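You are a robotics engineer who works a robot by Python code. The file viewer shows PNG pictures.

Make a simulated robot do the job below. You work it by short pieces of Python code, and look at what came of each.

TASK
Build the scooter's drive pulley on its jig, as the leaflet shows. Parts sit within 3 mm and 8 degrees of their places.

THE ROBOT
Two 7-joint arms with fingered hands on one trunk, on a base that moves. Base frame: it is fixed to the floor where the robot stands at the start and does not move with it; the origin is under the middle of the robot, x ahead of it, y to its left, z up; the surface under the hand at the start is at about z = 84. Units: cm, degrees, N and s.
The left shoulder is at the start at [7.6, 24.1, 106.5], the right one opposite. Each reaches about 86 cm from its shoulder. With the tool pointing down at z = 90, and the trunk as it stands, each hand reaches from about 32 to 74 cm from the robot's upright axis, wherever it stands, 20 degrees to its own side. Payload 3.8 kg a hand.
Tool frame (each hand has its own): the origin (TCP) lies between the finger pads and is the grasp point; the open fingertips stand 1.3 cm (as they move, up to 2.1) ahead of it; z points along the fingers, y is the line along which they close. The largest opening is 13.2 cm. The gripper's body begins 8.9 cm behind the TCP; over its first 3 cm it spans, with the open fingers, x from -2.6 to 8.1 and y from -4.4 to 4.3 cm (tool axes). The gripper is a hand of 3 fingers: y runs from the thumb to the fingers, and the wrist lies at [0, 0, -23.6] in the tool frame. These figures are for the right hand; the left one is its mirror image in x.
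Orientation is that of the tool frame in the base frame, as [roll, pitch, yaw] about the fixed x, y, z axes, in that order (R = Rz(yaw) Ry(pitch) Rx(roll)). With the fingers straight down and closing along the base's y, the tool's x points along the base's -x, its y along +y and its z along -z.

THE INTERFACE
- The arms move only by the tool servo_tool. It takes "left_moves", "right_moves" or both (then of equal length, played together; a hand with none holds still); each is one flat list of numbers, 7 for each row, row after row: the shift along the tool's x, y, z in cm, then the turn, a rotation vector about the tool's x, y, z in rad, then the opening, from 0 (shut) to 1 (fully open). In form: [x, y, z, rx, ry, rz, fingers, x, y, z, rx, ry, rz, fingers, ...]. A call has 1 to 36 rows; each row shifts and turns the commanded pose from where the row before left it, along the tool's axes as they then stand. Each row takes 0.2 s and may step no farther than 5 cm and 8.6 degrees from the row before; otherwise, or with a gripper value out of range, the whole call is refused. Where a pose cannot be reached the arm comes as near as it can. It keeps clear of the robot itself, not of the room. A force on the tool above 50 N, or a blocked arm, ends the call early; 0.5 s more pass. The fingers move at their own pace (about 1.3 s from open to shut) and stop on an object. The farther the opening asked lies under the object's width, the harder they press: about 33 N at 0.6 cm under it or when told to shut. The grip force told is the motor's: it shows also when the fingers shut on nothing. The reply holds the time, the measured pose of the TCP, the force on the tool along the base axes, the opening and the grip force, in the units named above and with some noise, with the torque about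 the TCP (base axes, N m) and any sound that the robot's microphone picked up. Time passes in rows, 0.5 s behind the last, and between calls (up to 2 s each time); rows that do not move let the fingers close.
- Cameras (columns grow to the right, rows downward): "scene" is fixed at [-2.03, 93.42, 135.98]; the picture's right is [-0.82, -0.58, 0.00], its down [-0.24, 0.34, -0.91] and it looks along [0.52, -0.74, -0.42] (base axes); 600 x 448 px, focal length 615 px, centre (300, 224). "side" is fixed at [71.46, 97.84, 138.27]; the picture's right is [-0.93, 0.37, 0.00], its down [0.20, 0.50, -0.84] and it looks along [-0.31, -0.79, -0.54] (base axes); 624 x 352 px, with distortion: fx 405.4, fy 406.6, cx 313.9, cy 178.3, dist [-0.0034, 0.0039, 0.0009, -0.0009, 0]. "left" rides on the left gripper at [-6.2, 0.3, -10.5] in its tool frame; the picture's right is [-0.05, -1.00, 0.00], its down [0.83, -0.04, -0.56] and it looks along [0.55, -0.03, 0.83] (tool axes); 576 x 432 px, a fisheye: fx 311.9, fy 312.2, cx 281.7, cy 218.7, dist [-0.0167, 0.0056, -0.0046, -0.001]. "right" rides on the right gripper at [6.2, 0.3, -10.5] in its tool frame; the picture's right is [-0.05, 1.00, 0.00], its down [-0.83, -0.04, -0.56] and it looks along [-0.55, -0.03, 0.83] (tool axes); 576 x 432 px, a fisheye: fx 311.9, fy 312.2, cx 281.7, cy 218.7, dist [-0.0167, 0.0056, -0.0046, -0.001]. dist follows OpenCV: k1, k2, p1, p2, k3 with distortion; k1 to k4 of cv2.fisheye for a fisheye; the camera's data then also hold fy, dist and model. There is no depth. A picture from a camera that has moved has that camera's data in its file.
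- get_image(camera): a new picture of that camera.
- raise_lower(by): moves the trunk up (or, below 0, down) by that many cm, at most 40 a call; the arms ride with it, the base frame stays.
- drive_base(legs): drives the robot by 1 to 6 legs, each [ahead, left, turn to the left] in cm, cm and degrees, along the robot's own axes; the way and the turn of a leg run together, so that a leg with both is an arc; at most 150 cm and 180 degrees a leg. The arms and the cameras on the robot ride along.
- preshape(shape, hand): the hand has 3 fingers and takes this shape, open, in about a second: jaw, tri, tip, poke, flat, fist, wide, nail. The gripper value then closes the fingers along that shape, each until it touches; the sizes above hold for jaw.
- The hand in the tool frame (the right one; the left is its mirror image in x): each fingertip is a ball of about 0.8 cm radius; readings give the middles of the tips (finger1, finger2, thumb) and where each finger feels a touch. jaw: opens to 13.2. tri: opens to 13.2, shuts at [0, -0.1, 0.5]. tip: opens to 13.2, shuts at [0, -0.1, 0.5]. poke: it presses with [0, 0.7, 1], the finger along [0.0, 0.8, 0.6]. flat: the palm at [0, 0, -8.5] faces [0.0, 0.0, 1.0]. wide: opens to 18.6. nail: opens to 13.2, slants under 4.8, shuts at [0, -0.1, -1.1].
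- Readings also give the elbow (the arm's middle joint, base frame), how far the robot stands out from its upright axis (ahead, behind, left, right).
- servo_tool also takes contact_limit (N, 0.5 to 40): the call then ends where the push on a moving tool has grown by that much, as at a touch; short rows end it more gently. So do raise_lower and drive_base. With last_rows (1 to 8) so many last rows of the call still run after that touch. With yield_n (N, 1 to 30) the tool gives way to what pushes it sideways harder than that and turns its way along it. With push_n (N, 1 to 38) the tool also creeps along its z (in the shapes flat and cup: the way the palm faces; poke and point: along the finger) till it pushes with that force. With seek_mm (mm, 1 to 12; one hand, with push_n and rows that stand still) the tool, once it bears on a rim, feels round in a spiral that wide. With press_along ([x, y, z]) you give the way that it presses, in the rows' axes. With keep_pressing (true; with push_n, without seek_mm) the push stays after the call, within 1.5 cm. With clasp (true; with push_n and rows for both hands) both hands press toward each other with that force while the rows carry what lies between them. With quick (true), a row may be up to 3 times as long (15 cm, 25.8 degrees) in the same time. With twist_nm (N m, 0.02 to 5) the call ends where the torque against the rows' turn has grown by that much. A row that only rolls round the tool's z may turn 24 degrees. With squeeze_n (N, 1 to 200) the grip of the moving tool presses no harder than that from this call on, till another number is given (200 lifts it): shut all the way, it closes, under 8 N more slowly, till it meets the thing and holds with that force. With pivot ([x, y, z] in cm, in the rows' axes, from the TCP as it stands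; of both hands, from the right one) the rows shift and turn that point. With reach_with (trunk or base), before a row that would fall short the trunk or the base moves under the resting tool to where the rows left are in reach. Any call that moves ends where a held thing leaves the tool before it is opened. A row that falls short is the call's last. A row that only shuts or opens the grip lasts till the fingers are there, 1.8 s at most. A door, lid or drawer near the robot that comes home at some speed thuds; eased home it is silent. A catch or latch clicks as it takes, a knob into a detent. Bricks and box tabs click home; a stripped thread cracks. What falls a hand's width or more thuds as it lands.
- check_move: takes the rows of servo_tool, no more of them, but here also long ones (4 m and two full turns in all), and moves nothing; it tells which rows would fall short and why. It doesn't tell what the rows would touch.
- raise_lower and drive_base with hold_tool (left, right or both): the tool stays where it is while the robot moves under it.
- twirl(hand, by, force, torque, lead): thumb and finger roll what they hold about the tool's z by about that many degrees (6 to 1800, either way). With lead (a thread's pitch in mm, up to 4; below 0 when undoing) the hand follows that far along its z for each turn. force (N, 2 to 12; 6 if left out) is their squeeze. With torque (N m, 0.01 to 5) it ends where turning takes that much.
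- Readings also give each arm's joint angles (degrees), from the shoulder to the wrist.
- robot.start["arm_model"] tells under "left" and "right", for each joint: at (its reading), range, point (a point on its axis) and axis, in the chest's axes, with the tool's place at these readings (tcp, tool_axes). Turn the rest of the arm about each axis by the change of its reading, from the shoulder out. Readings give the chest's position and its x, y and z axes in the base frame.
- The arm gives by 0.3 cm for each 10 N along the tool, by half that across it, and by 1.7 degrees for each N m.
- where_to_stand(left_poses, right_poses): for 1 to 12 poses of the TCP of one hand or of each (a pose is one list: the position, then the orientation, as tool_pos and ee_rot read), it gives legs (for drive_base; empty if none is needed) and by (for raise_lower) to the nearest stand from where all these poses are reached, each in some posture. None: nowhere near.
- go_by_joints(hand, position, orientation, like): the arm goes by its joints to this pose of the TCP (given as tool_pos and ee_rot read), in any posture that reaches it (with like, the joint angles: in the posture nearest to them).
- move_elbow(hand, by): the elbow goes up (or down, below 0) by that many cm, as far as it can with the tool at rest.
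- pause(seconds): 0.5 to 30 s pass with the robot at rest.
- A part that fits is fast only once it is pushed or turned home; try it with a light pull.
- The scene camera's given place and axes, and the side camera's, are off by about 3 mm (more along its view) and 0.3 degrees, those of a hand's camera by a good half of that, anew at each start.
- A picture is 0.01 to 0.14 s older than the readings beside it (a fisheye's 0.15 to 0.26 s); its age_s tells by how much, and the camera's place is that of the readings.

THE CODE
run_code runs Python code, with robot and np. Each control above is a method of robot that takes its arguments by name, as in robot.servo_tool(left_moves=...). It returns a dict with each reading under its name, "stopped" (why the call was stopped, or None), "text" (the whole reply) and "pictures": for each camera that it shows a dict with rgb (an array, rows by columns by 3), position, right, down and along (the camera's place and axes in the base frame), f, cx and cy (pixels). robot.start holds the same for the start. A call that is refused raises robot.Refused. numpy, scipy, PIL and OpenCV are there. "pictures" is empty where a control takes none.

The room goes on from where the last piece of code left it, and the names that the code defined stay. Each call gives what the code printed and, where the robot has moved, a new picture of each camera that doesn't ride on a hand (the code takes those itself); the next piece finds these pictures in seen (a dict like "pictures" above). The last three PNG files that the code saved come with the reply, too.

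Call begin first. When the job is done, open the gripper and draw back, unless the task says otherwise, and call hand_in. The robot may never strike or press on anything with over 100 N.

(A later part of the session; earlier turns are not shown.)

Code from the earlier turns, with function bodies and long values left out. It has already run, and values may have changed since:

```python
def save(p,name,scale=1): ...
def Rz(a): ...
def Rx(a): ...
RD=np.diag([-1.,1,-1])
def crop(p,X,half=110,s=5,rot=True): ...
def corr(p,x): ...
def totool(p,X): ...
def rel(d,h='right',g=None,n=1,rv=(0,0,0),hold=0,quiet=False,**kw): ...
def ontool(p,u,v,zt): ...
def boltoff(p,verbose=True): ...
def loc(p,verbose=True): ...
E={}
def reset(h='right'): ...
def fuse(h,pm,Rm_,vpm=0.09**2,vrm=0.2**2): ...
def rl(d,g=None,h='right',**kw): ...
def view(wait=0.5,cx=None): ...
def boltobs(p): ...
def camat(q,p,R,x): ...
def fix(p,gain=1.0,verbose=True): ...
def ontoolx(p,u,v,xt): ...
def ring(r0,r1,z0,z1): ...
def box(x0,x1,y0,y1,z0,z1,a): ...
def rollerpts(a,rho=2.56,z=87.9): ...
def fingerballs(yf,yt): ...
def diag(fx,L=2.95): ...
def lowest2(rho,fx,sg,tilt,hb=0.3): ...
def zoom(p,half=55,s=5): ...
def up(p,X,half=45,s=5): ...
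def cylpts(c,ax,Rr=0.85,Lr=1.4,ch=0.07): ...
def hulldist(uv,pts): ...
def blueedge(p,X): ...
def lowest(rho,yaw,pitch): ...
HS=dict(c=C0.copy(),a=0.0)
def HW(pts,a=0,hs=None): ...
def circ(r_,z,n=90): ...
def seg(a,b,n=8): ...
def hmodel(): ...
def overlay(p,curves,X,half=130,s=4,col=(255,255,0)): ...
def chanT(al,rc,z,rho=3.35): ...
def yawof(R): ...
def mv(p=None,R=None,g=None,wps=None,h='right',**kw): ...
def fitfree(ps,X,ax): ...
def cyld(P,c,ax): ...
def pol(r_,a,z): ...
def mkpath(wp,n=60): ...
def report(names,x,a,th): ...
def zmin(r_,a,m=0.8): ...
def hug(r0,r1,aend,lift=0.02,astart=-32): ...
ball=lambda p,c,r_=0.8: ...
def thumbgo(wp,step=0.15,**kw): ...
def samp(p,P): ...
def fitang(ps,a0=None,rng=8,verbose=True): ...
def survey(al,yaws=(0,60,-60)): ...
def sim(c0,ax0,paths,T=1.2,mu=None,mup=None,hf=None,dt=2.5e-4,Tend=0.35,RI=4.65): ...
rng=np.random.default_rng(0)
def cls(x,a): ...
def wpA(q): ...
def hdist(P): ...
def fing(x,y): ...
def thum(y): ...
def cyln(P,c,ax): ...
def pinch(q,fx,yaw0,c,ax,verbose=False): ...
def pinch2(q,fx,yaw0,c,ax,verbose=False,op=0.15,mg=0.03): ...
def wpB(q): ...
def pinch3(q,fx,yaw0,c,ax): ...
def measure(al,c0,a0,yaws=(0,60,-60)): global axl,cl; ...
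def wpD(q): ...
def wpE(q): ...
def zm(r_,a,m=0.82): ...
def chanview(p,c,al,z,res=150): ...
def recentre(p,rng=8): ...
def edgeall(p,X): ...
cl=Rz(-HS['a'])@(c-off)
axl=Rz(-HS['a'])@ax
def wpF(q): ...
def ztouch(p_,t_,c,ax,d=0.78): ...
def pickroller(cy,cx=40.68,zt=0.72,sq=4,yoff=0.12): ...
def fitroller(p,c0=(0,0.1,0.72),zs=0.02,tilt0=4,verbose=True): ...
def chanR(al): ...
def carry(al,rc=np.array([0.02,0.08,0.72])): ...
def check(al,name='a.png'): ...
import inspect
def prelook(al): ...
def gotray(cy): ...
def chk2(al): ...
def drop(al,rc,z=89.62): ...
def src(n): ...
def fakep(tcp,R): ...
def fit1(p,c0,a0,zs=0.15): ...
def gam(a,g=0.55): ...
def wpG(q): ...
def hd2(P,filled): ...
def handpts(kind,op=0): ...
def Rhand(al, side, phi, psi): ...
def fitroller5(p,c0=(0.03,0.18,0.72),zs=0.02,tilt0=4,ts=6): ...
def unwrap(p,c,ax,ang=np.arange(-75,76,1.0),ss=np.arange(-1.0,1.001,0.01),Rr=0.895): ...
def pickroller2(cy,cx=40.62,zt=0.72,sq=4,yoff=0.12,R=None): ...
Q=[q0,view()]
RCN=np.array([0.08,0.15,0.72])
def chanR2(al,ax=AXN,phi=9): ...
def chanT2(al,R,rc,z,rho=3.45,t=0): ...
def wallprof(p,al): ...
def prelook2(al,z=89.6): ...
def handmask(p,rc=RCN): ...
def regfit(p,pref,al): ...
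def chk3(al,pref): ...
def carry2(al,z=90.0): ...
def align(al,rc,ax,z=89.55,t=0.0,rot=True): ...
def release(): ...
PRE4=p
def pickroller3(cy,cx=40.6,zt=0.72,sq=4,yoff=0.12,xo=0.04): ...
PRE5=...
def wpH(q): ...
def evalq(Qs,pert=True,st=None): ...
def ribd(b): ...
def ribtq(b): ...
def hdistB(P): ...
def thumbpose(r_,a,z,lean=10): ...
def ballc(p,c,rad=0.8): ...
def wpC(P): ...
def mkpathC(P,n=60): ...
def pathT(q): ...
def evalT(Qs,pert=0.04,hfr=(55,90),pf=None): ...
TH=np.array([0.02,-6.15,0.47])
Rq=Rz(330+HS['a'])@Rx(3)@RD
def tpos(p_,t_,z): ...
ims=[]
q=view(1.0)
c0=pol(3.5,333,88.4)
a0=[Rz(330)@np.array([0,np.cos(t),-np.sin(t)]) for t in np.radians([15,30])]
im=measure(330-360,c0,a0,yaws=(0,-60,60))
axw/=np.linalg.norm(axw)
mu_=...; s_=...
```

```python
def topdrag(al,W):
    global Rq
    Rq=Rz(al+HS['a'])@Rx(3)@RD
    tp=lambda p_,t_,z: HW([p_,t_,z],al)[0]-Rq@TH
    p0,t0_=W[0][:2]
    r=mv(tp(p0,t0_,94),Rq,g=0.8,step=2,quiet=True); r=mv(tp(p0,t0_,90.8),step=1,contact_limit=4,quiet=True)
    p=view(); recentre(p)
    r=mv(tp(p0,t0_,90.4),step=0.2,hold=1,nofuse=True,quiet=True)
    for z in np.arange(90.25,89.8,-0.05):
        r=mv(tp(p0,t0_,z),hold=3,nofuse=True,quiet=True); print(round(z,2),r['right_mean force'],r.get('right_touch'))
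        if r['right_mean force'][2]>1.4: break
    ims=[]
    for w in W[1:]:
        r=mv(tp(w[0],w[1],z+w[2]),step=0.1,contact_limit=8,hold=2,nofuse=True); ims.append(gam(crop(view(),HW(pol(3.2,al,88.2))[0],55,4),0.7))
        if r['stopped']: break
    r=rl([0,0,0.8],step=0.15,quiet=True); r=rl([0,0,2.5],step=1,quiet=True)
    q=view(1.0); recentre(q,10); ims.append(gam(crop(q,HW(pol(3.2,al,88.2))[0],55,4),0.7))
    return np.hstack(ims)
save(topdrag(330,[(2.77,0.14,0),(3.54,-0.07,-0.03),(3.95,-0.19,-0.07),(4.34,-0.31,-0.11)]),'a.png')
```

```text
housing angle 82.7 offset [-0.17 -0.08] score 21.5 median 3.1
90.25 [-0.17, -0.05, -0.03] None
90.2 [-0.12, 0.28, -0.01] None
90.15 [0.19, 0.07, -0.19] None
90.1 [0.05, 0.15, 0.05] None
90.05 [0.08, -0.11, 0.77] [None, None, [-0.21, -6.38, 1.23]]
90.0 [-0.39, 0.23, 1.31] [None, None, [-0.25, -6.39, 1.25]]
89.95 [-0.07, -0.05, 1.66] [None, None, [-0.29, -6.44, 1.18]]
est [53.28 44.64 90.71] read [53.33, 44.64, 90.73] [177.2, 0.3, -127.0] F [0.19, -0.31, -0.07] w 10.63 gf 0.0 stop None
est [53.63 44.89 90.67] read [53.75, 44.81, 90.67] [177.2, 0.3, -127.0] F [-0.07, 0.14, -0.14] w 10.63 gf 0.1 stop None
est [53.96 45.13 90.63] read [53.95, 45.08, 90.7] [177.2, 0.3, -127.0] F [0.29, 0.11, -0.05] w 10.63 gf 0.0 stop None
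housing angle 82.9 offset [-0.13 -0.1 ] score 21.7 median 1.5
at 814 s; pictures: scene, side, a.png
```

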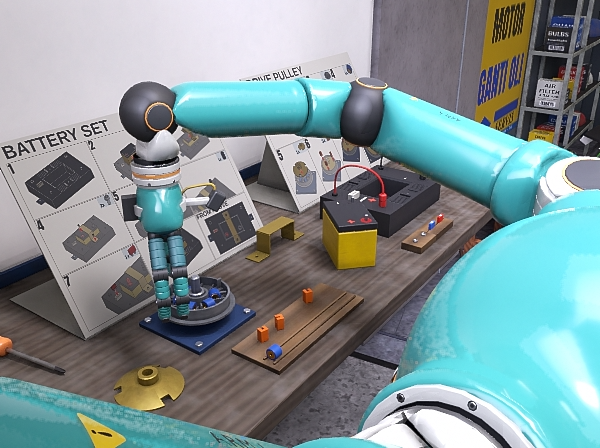

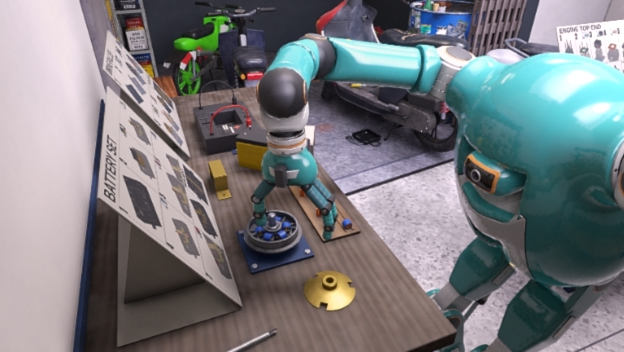

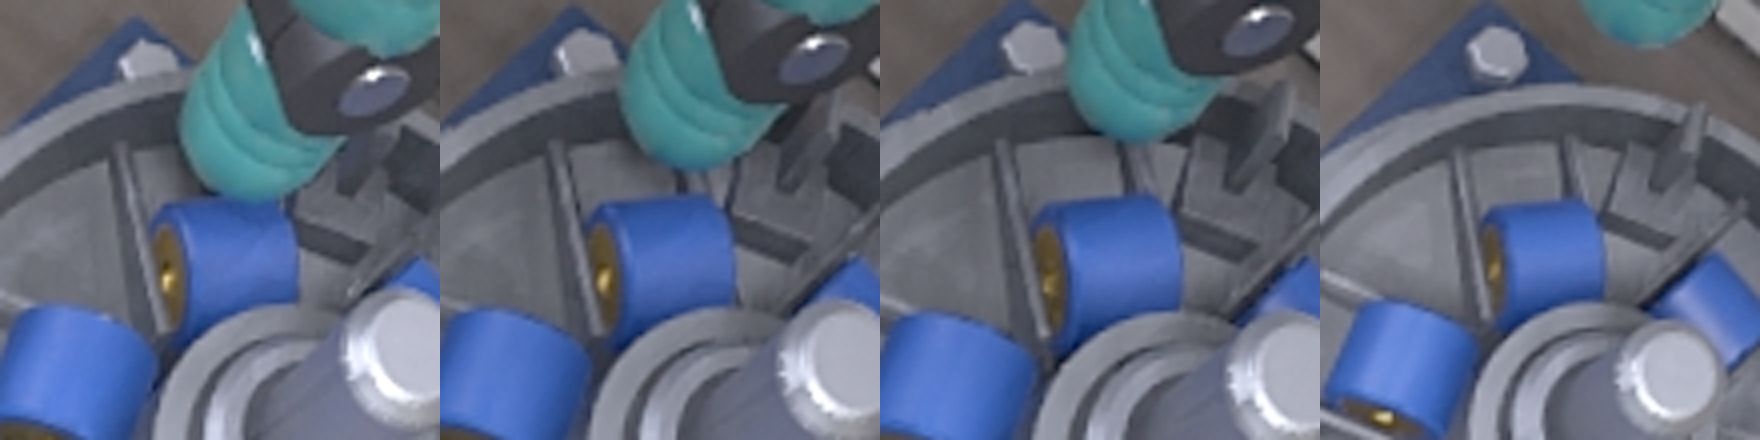

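```python
al=210
print(yawof(chanR2(al)))
pref,im=prelook2(al); save(im,'b.png')
r=rl([0,0,4],step=1,quiet=True)
gotray(39.4); q0,o0=pickroller3(39.45,40.5,zt=0.74)
r=rl([0,0,0.5],step=0.25,quiet=True); qg=view(1.5); og=fitroller5(qg,c0=RCN+[0,0,0.02],zs=0.01,tilt0=7,ts=4)
carry2(al,89.85); p,rc,ax,loc_,im=chk3(al,pref); save(gam(im,0.7),'a.png')
```

```text
111.67246423735548
est [57.49 35.22 90.29] read [57.48, 35.23, 90.37] [171.8, -8.8, -67.4] F [-0.7, 0.1, 0.4] w 10.63 gf 0.1 stop None
housing angle 83.2 offset [-0.04 -0.15] score 17.0 median 4.7
roller in tool [-0.1   0.08  2.52] yaw 0.0 rms 0.36 218
roller at [40.66 39.54 85.73]
roller in tool [-0.01  0.13  0.73] yaw -0.0 rms 0.37 247
roller in tool [0.08 0.08 0.74] yaw 0.1 rms 0.4 247
est [40.74 39.36 86.45] read [40.66, 39.46, 86.42] [175.9, 0.1, -179.8] F [0.05, 0.41, 0.55] w 1.0 gf 3.8 stop None
[[1.25, 1.38, 0.5], [-1.19, 1.33, 0.57], [0.02, -1.41, 0.41]] [[0.81, 0.93, 0.91], [-0.83, 0.96, 1.02], [-0.01, -0.61, 0.52]]
roller in tool [0.076 0.036 0.659] yaw -0.4 roll 9.0 rms 0.12 120
est [57.54 35.14 90.44] read [57.47, 35.1, 90.35] [171.8, -8.9, -66.8] F [0.2, -0.5, 0.3] w 1.02 gf 3.9 stop None
reg: n 39 shift (r,t) [-0.038 -0.055] ref [-0.008  0.002] scores 0.83 0.83
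roller in tool [0.16  0.052 0.431] yaw 1.1 roll 6.3 rms 0.18 130
chan frame [ 3.534  0.129 90.054] yaw -1.0 roll -1.3 w 1.02
at 836 s; pictures: scene, side, b.png, a.png
```

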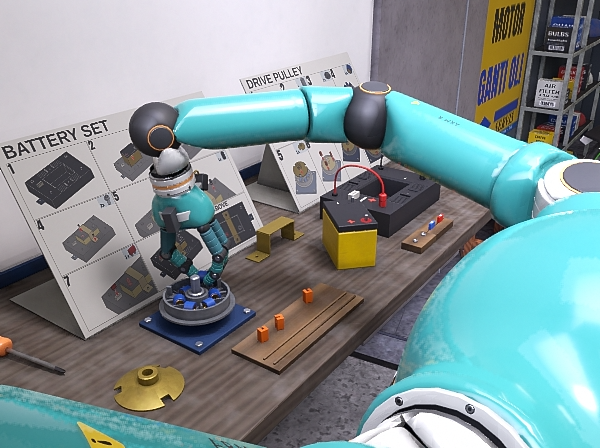

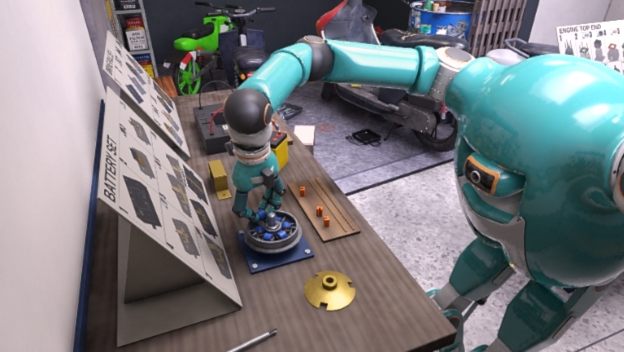

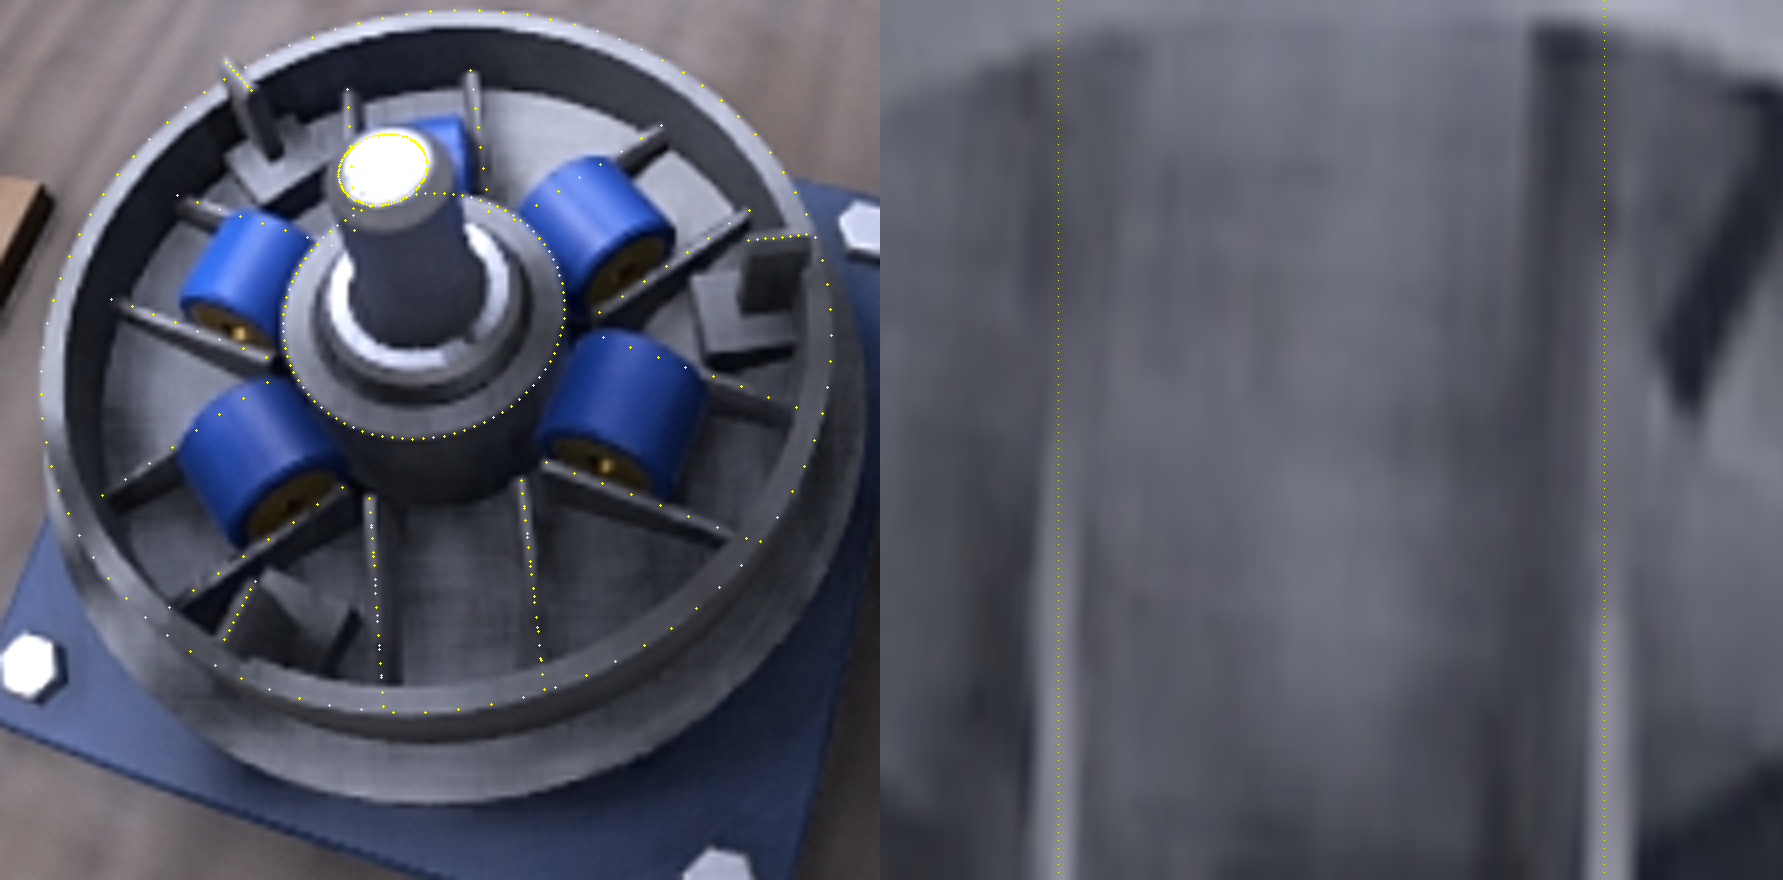

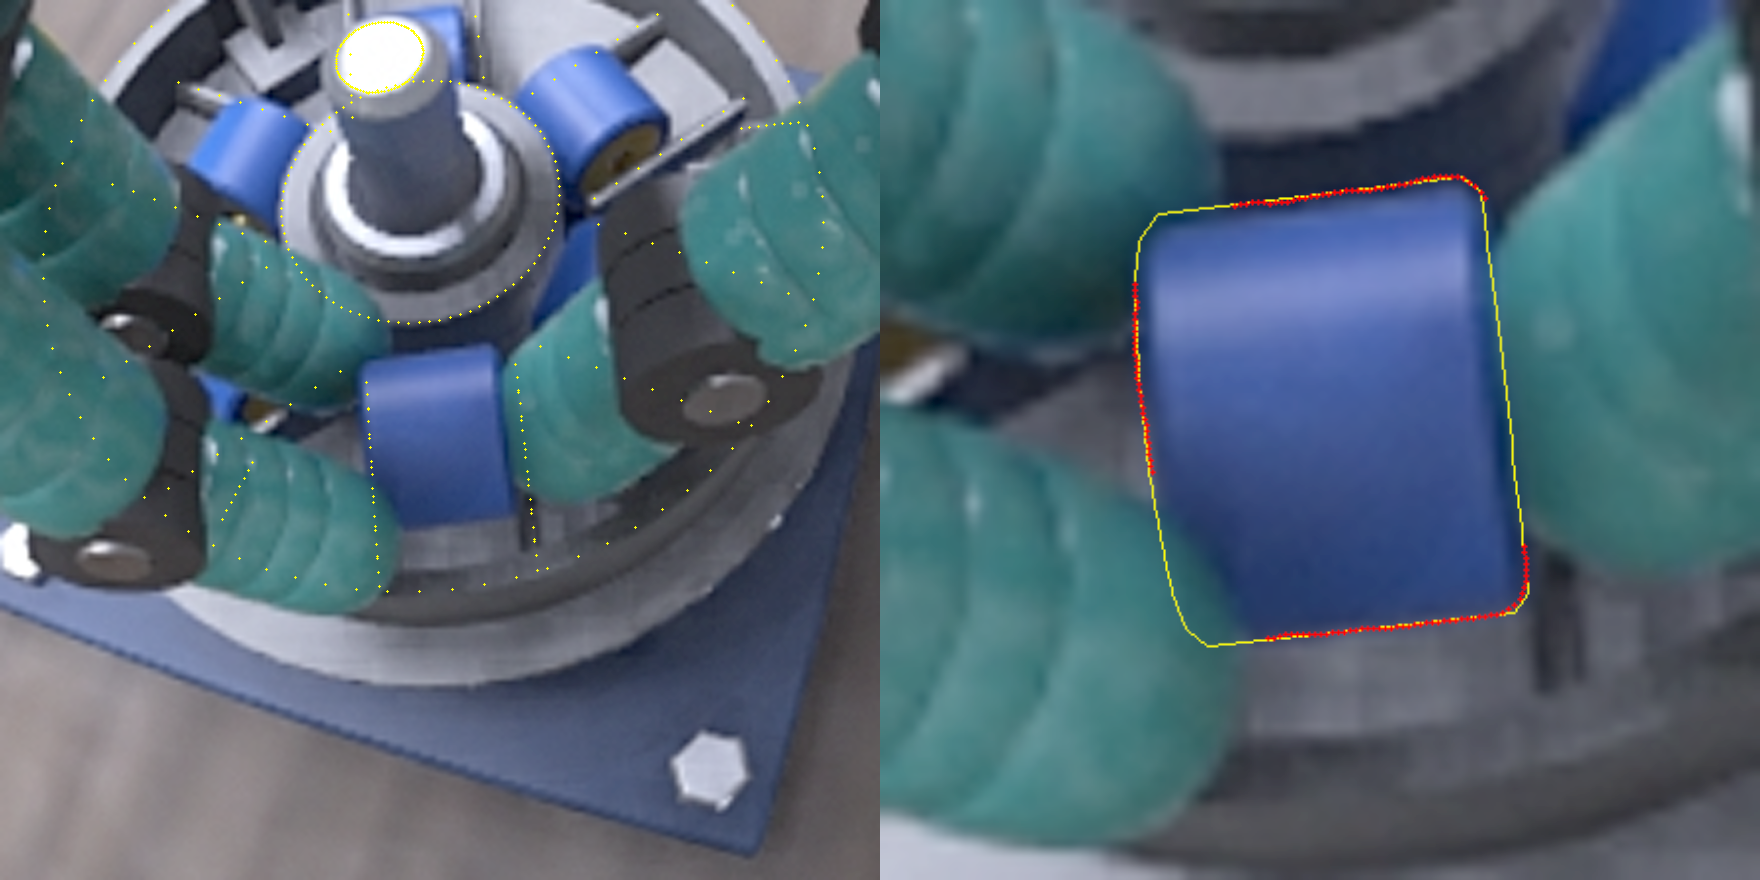

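```python
s_=inspect.getsource(fitroller5).replace("W(x[:3])","W(np.r_[x[:2],c0[2]])").replace("; x=s.x","; x=s.x; x[2]=c0[2]").replace("def res(x): return np.r_[hulldist(model(x),pts)[0],(x[2]-c0[2])/zs*3","def res(x): return np.r_[hulldist(model(x),pts)[0]-(x[2]-c0[2])*2,(x[2]-c0[2])*2")
exec(s_); RCN=np.array([0.06,0.05,0.74])
og=fitroller5(qg,c0=RCN,tilt0=7,ts=4); o_=fitroller5(p,c0=RCN,tilt0=7,ts=4)
for qq in (Q[0],Q[3],PRE4,PRE5): fitroller5(qq,c0=(0.05,0.15,0.72),tilt0=7,ts=4)
rc=o_[0]; ax_=np.array([o_[1][0],1,np.tan(np.radians(7.8))]); ax_/=np.linalg.norm(ax_)
r=align(al,rc,ax_,z=89.6,t=0.01)
p,rc,ax,loc_,im=chk3(al,pref); save(gam(im,0.7),'a.png'); PRE6=p
```

```text
roller in tool [0.031 0.034 0.74 ] yaw -0.3 roll 8.9 rms 0.12 120
roller in tool [-0.012  0.045  0.74 ] yaw 1.2 roll 6.0 rms 0.18 130
roller in tool [0.079 0.102 0.72 ] yaw -1.3 roll 7.4 rms 0.14 245
roller in tool [0.138 0.146 0.72 ] yaw 0.8 roll 7.9 rms 0.14 113
roller in tool [-0.27   0.067  0.72 ] yaw -34.2 roll 42.4 rms 0.75 115
roller in tool [-0.001  0.148  0.72 ] yaw -1.4 roll 6.3 rms 0.26 121
est [57.51 35.13 90.32] read [57.59, 35.16, 90.4] [172.4, -9.3, -68.1] F [-0.18, -0.02, -0.2] w 1.02 gf 4.2 stop None
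reg: n 47 shift (r,t) [-0.03   0.006] ref [-0.008  0.002] scores 0.89 0.86
roller in tool [-0.015  0.046  0.74 ] yaw 0.9 roll 6.1 rms 0.21 131
chan frame [3.403e+00 3.000e-03 8.960e+01] yaw 0.4 roll -1.0 w 1.02
at 838 s; pictures: scene, side, a.png
```

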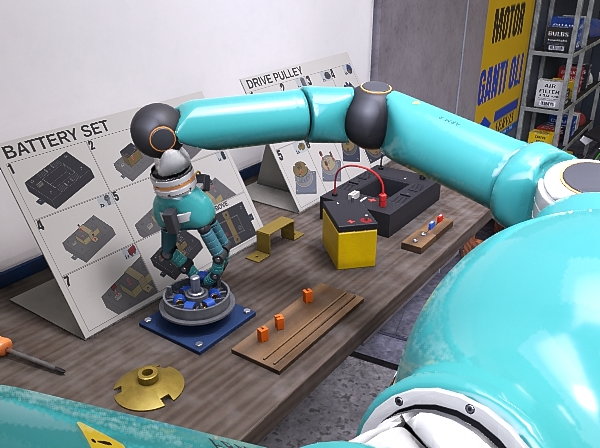

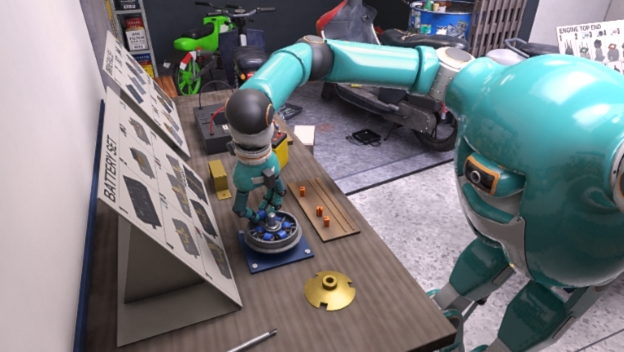

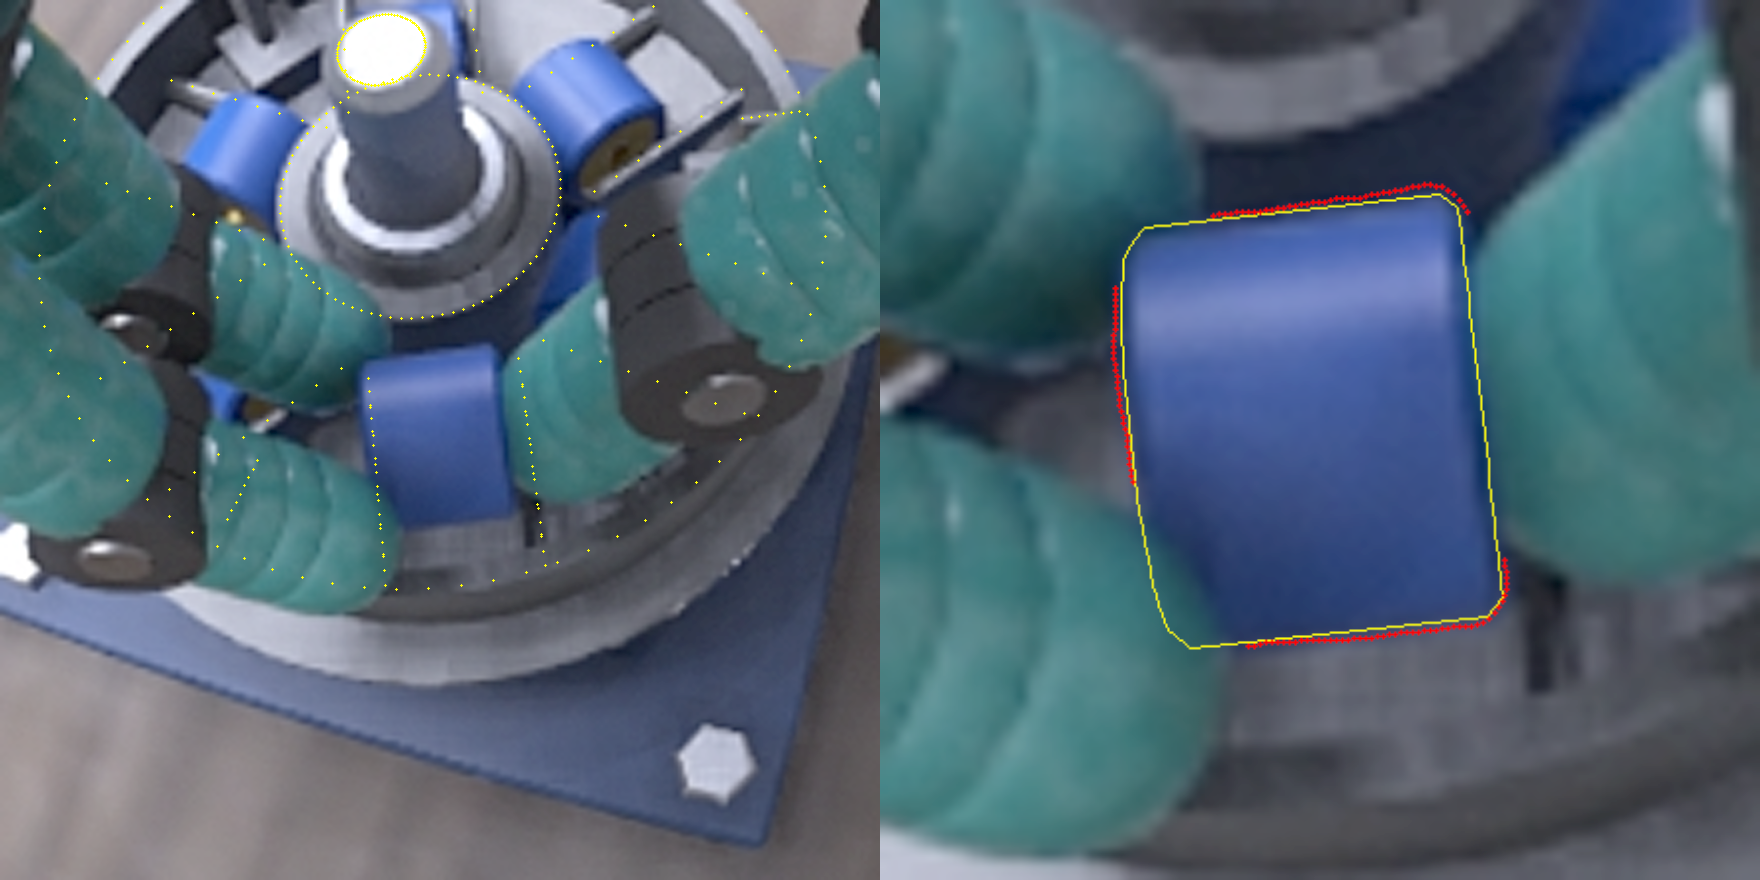

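```python
ax_=np.array([ax[0],1,np.tan(np.radians(5.5))]); ax_/=np.linalg.norm(ax_)
r=align(al,rc,ax_,z=89.62,t=0.04)
p,rc,ax,loc_,im=chk3(al,pref); save(gam(im,0.7),'b.png'); PRE6=p
if abs(loc_[1]-0.04)>0.02:
    r=rl(Rz(al+HS['a'])@np.array([0,0.04-loc_[1],0]),hold=2,nofuse=True)
    p,rc,ax,loc_,im=chk3(al,pref); save(gam(im,0.7),'b.png'); PRE6=p
if abs(loc_[1]-0.04)<0.025 and r['right_mean force'][2]<0.9:
    save(release(),'a.png')
```

```text
est [57.51 35.13 90.35] read [57.54, 35.45, 90.35] [174.5, -8.8, -67.9] F [0.07, 0.45, -0.53] w 1.02 gf 3.8 stop None
reg: n 42 shift (r,t) [ 0.138 -0.039] ref [-0.008  0.002] scores 0.88 0.84
roller in tool [-0.011  0.045  0.74 ] yaw 0.8 roll 5.9 rms 0.17 129
chan frame [3.239e+00 8.000e-02 8.962e+01] yaw -0.0 roll 1.1 w 1.02
est [57.45 35.25 90.35] read [57.54, 35.46, 90.35] [174.5, -8.8, -67.9] F [-0.2, -0.17, 0.07] w 1.02 gf 4.1 stop None
reg: n 37 shift (r,t) [ 0.011 -0.033] ref [-0.015  0.007] scores 0.87 0.82
roller in tool [-0.014  0.047  0.74 ] yaw 1.0 roll 6.0 rms 0.18 132
chan frame [3.225e+00 7.000e-02 8.962e+01] yaw -0.3 roll 1.2 w 1.02
at 841 s; pictures: scene, side, b.png
```

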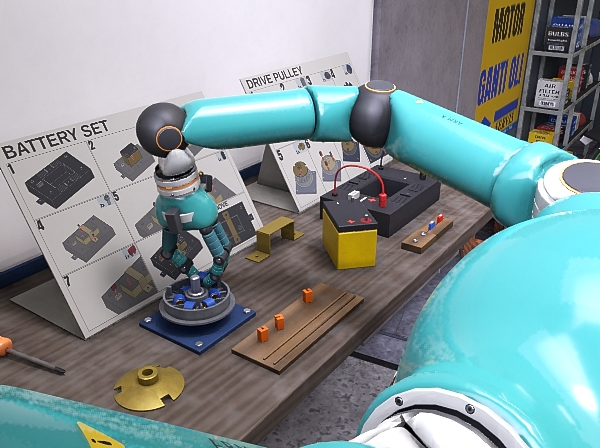

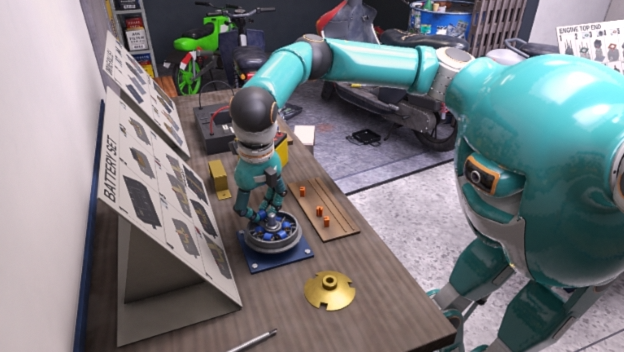

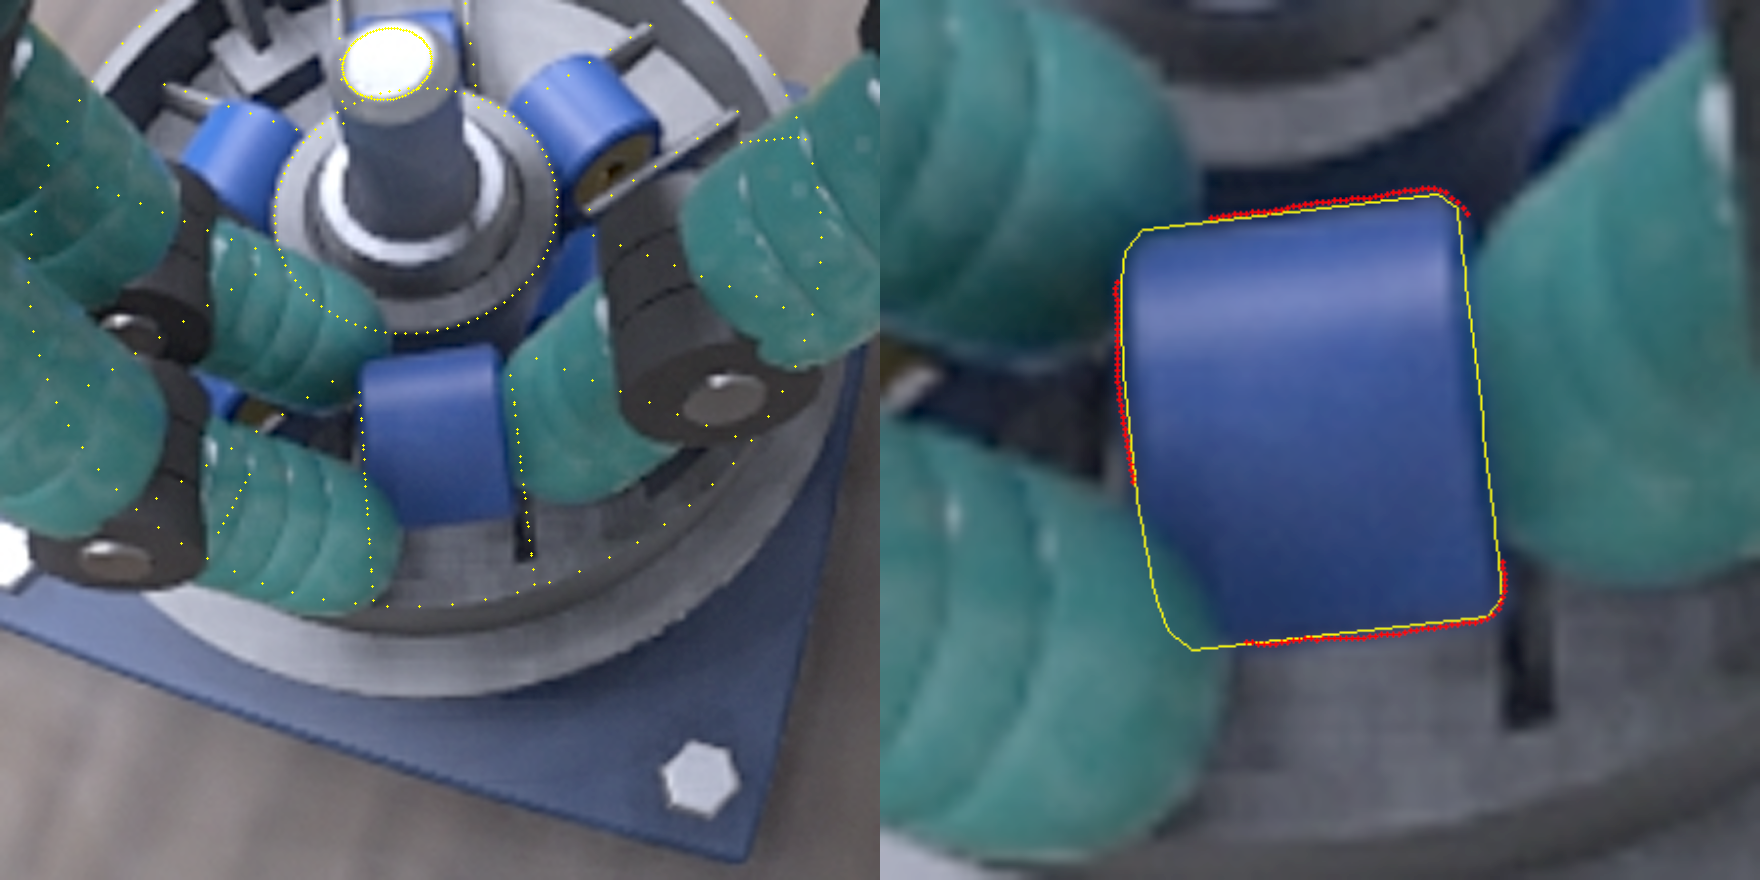

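```python
for i in range(3):
    r=rl(Rz(al+HS['a'])@np.array([0.17 if loc_[0]<3.35 else -0.15,0.04-loc_[1],0]),hold=3,nofuse=True)
    p,rc,ax,loc_,im=chk3(al,pref); save(gam(im,0.7),'b.png'); PRE6=p
    if abs(loc_[1]-0.04)<0.022: break
if abs(loc_[1]-0.04)<0.025 and r['right_mean force'][2]<0.9:
    save(release(),'a.png')
```

```text
est [57.52 35.11 90.35] read [57.59, 35.05, 90.47] [174.5, -8.8, -67.9] F [-0.06, -0.37, -0.03] w 1.02 gf 3.8 stop None
reg: n 45 shift (r,t) [0.   0.03] ref [-0.008  0.002] scores 0.90 0.85
roller in tool [-0.014  0.042  0.74 ] yaw 0.7 roll 6.4 rms 0.18 129
chan frame [3.396e+00 1.500e-02 8.962e+01] yaw -0.0 roll 1.6 w 1.02
est [57.45 35.24 90.35] read [57.45, 35.31, 90.48] [174.5, -8.8, -67.9] F [0.17, -0.11, -0.19] w 1.02 gf 3.9 stop None
reg: n 38 shift (r,t) [-0.026  0.063] ref [-0.015  0.007] scores 0.91 0.83
roller in tool [-0.009  0.044  0.74 ] yaw 1.1 roll 6.4 rms 0.16 129
chan frame [ 3.2760e+00 -2.5000e-02  8.9621e+01] yaw -0.4 roll 1.5 w 1.02
est [57.53 35.07 90.35] read [57.6, 35.17, 90.52] [174.5, -8.8, -67.9] F [-0.16, 0.42, 0.09] w 1.02 gf 4.1 stop None
reg: n 49 shift (r,t) [ 0.03  -0.032] ref [-0.008  0.002] scores 0.90 0.86
roller in tool [-0.012  0.042  0.74 ] yaw 0.9 roll 6.3 rms 0.17 130
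chan frame [3.414e+00 7.400e-02 8.962e+01] yaw -0.2 roll 1.5 w 1.02
at 845 s; pictures: scene, side, b.png
```

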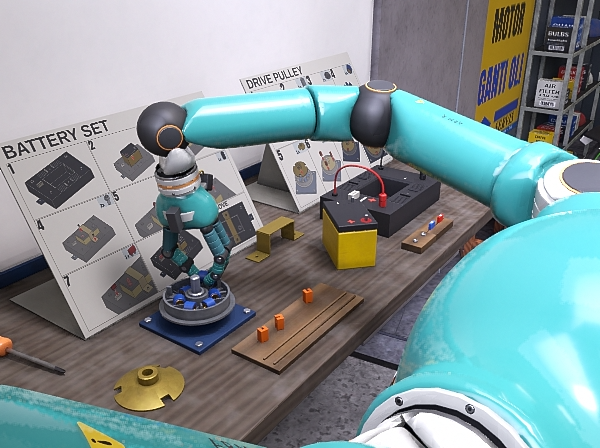

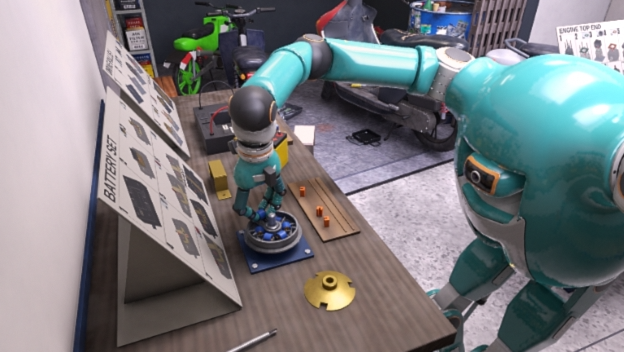

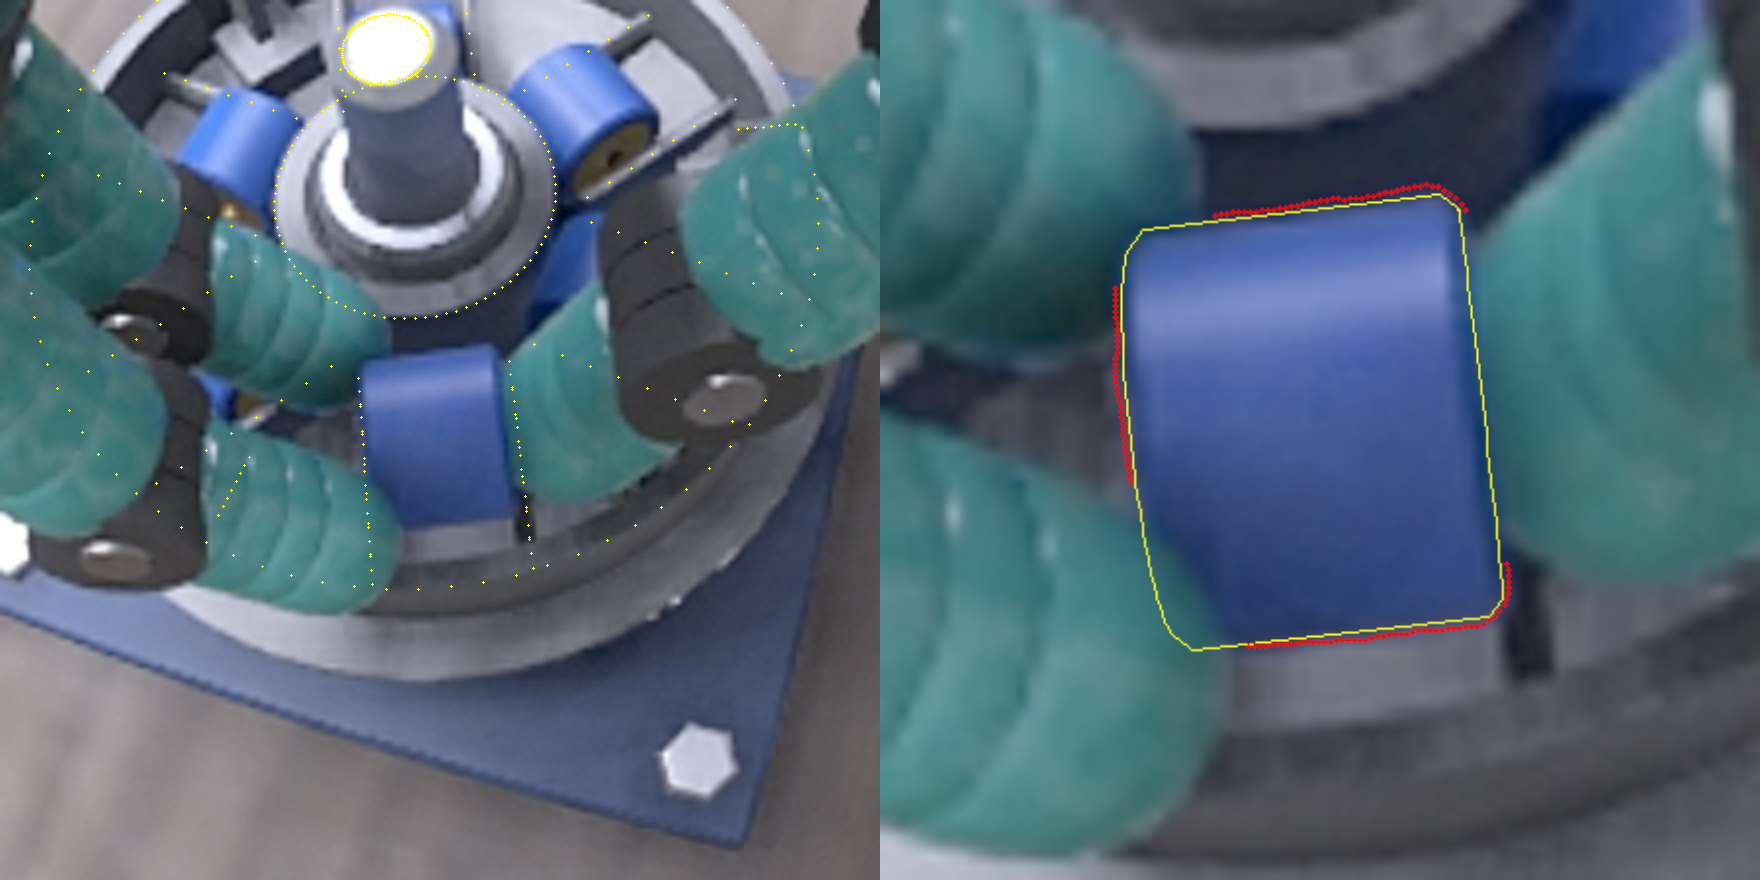

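```python
for i in range(7):
    r=rl(Rz(al+HS['a'])@np.array([0.0,0.6*(0.042-loc_[1]),0.04*(-1)**(i+1)]),hold=2,nofuse=True,quiet=True)
    p,rc,ax,loc_,im=chk3(al,pref); PRE6=p
    if abs(loc_[1]-0.042)<0.017: break
save(gam(im,0.7),'b.png')
if abs(loc_[1]-0.042)<0.022 and r['right_mean force'][2]<1.0:
    save(release(),'a.png')
```

```text
reg: n 48 shift (r,t) [-0.067 -0.023] ref [-0.008  0.002] scores 0.89 0.86
roller in tool [-0.014  0.046  0.74 ] yaw 1.0 roll 6.0 rms 0.16 130
chan frame [3.479e+00 7.400e-02 8.958e+01] yaw -0.2 roll 1.2 w 1.02
reg: n 50 shift (r,t) [ 0.049 -0.015] ref [-0.008  0.002] scores 0.90 0.87
roller in tool [-0.014  0.045  0.74 ] yaw 0.9 roll 6.1 rms 0.16 132
chan frame [3.430e+00 7.000e-02 8.962e+01] yaw -0.2 roll 1.3 w 1.02
reg: n 49 shift (r,t) [ 0.032 -0.013] ref [-0.008  0.002] scores 0.90 0.86
roller in tool [-0.012  0.043  0.74 ] yaw 1.1 roll 6.1 rms 0.14 130
chan frame [3.400e+00 6.900e-02 8.958e+01] yaw -0.4 roll 1.3 w 1.02
reg: n 46 shift (r,t) [-0.041  0.077] ref [-0.008  0.002] scores 0.87 0.85
roller in tool [-0.012  0.042  0.74 ] yaw 0.8 roll 6.2 rms 0.16 128
chan frame [ 3.441e+00 -2.400e-02  8.962e+01] yaw -0.1 roll 1.3 w 1.02
reg: n 49 shift (r,t) [ 0.032 -0.056] ref [-0.008  0.002] scores 0.89 0.86
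roller in tool [-0.01   0.045  0.74 ] yaw 1.0 roll 6.1 rms 0.16 129
chan frame [3.4100e+00 6.9000e-02 8.9581e+01] yaw -0.3 roll 1.3 w 1.02
reg: n 48 shift (r,t) [-0.031 -0.02 ] ref [-0.008  0.002] scores 0.88 0.86
roller in tool [-0.016  0.045  0.74 ] yaw 0.8 roll 6.2 rms 0.16 132
chan frame [3.435e+00 7.200e-02 8.962e+01] yaw -0.1 roll 1.3 w 1.02
reg: n 49 shift (r,t) [ 0.025 -0.017] ref [-0.008  0.002] scores 0.89 0.86
roller in tool [-0.018  0.047  0.74 ] yaw 0.8 roll 6.2 rms 0.16 133
chan frame [3.408e+00 6.900e-02 8.958e+01] yaw -0.1 roll 1.3 w 1.02
at 853 s; pictures: scene, side, b.png
```

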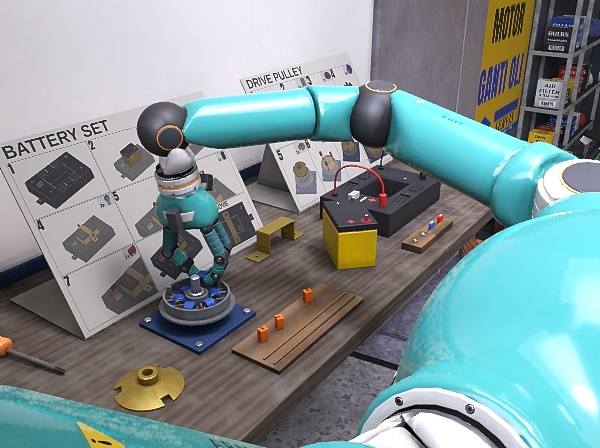

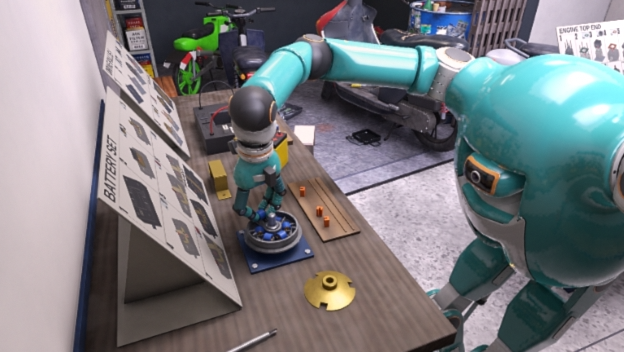

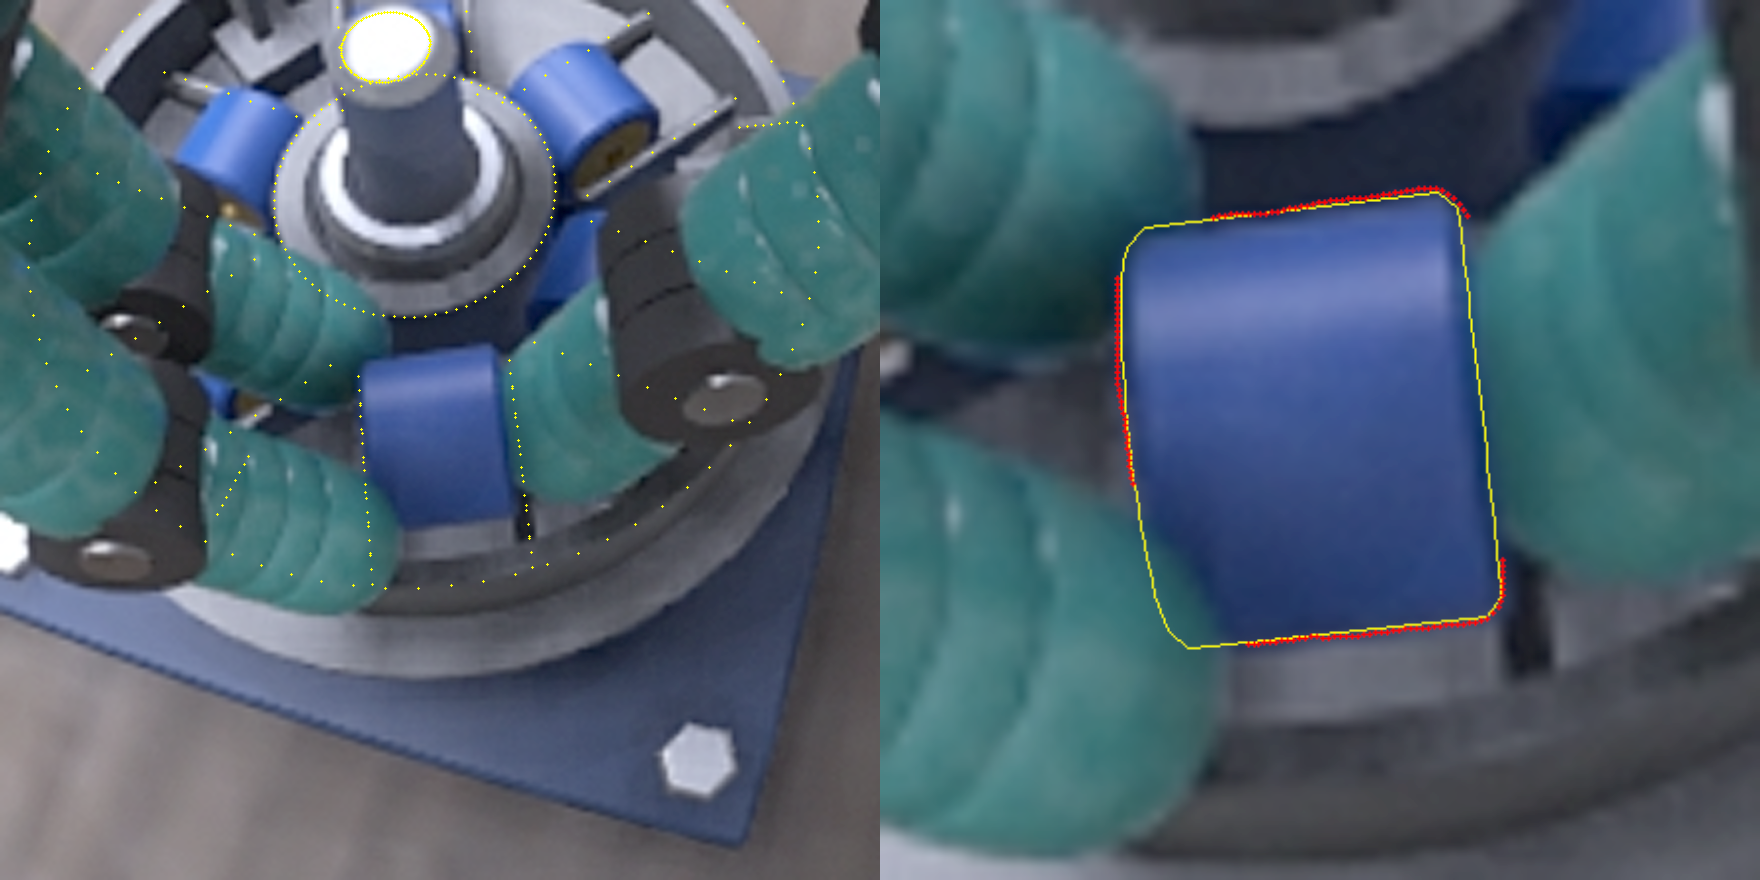

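```python
for i,dr in enumerate([0.12,-0.08,-0.1,-0.08,0.11,0.1,-0.07,-0.09]):
    r=rl(Rz(al+HS['a'])@np.array([dr,0.7*(0.042-loc_[1]),0.0]),hold=2,nofuse=True,quiet=True)
    p,rc,ax,loc_,im=chk3(al,pref); PRE6=p
    if abs(loc_[1]-0.042)<0.018: break
save(gam(im,0.7),'b.png')
if abs(loc_[1]-0.042)<0.018 and r['right_mean force'][2]<1.0:
    save(release(),'a.png')
```

```text
reg: n 51 shift (r,t) [0.017 0.061] ref [-0.008  0.002] scores 0.90 0.87
roller in tool [-0.013  0.048  0.74 ] yaw 0.6 roll 5.8 rms 0.16 130
chan frame [ 3.5160e+00 -1.1000e-02  8.9581e+01] yaw 0.1 roll 1.0 w 1.02
reg: n 49 shift (r,t) [0.03 0.06] ref [-0.008  0.002] scores 0.89 0.86
roller in tool [-0.014  0.041  0.74 ] yaw 0.5 roll 6.3 rms 0.16 130
chan frame [ 3.405e+00 -2.800e-02  8.958e+01] yaw 0.2 roll 1.5 w 1.02
reg: n 39 shift (r,t) [ 0.014 -0.083] ref [-0.008  0.002] scores 0.87 0.83
roller in tool [-0.011  0.048  0.74 ] yaw 1.2 roll 5.7 rms 0.16 129
chan frame [ 3.294  0.098 89.581] yaw -0.4 roll 0.9 w 1.02
reg: n 36 shift (r,t) [-0.041  0.034] ref [-0.015  0.007] scores 0.90 0.82
roller in tool [-0.011  0.042  0.74 ] yaw 0.9 roll 6.1 rms 0.17 129
chan frame [3.255e+00 3.000e-02 8.958e+01] yaw -0.1 roll 1.3 w 1.02
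est [57.45 35.23 90.31] read [57.5, 35.3, 90.48] [174.5, -8.8, -67.9] F [0.13, 0.06, -0.04] w 1.97 gf 0.1 stop None
housing angle 83.1 offset [-0.08 -0.08] score 17.5 median 3.5
at 862 s; pictures: scene, side, b.png, a.png
```

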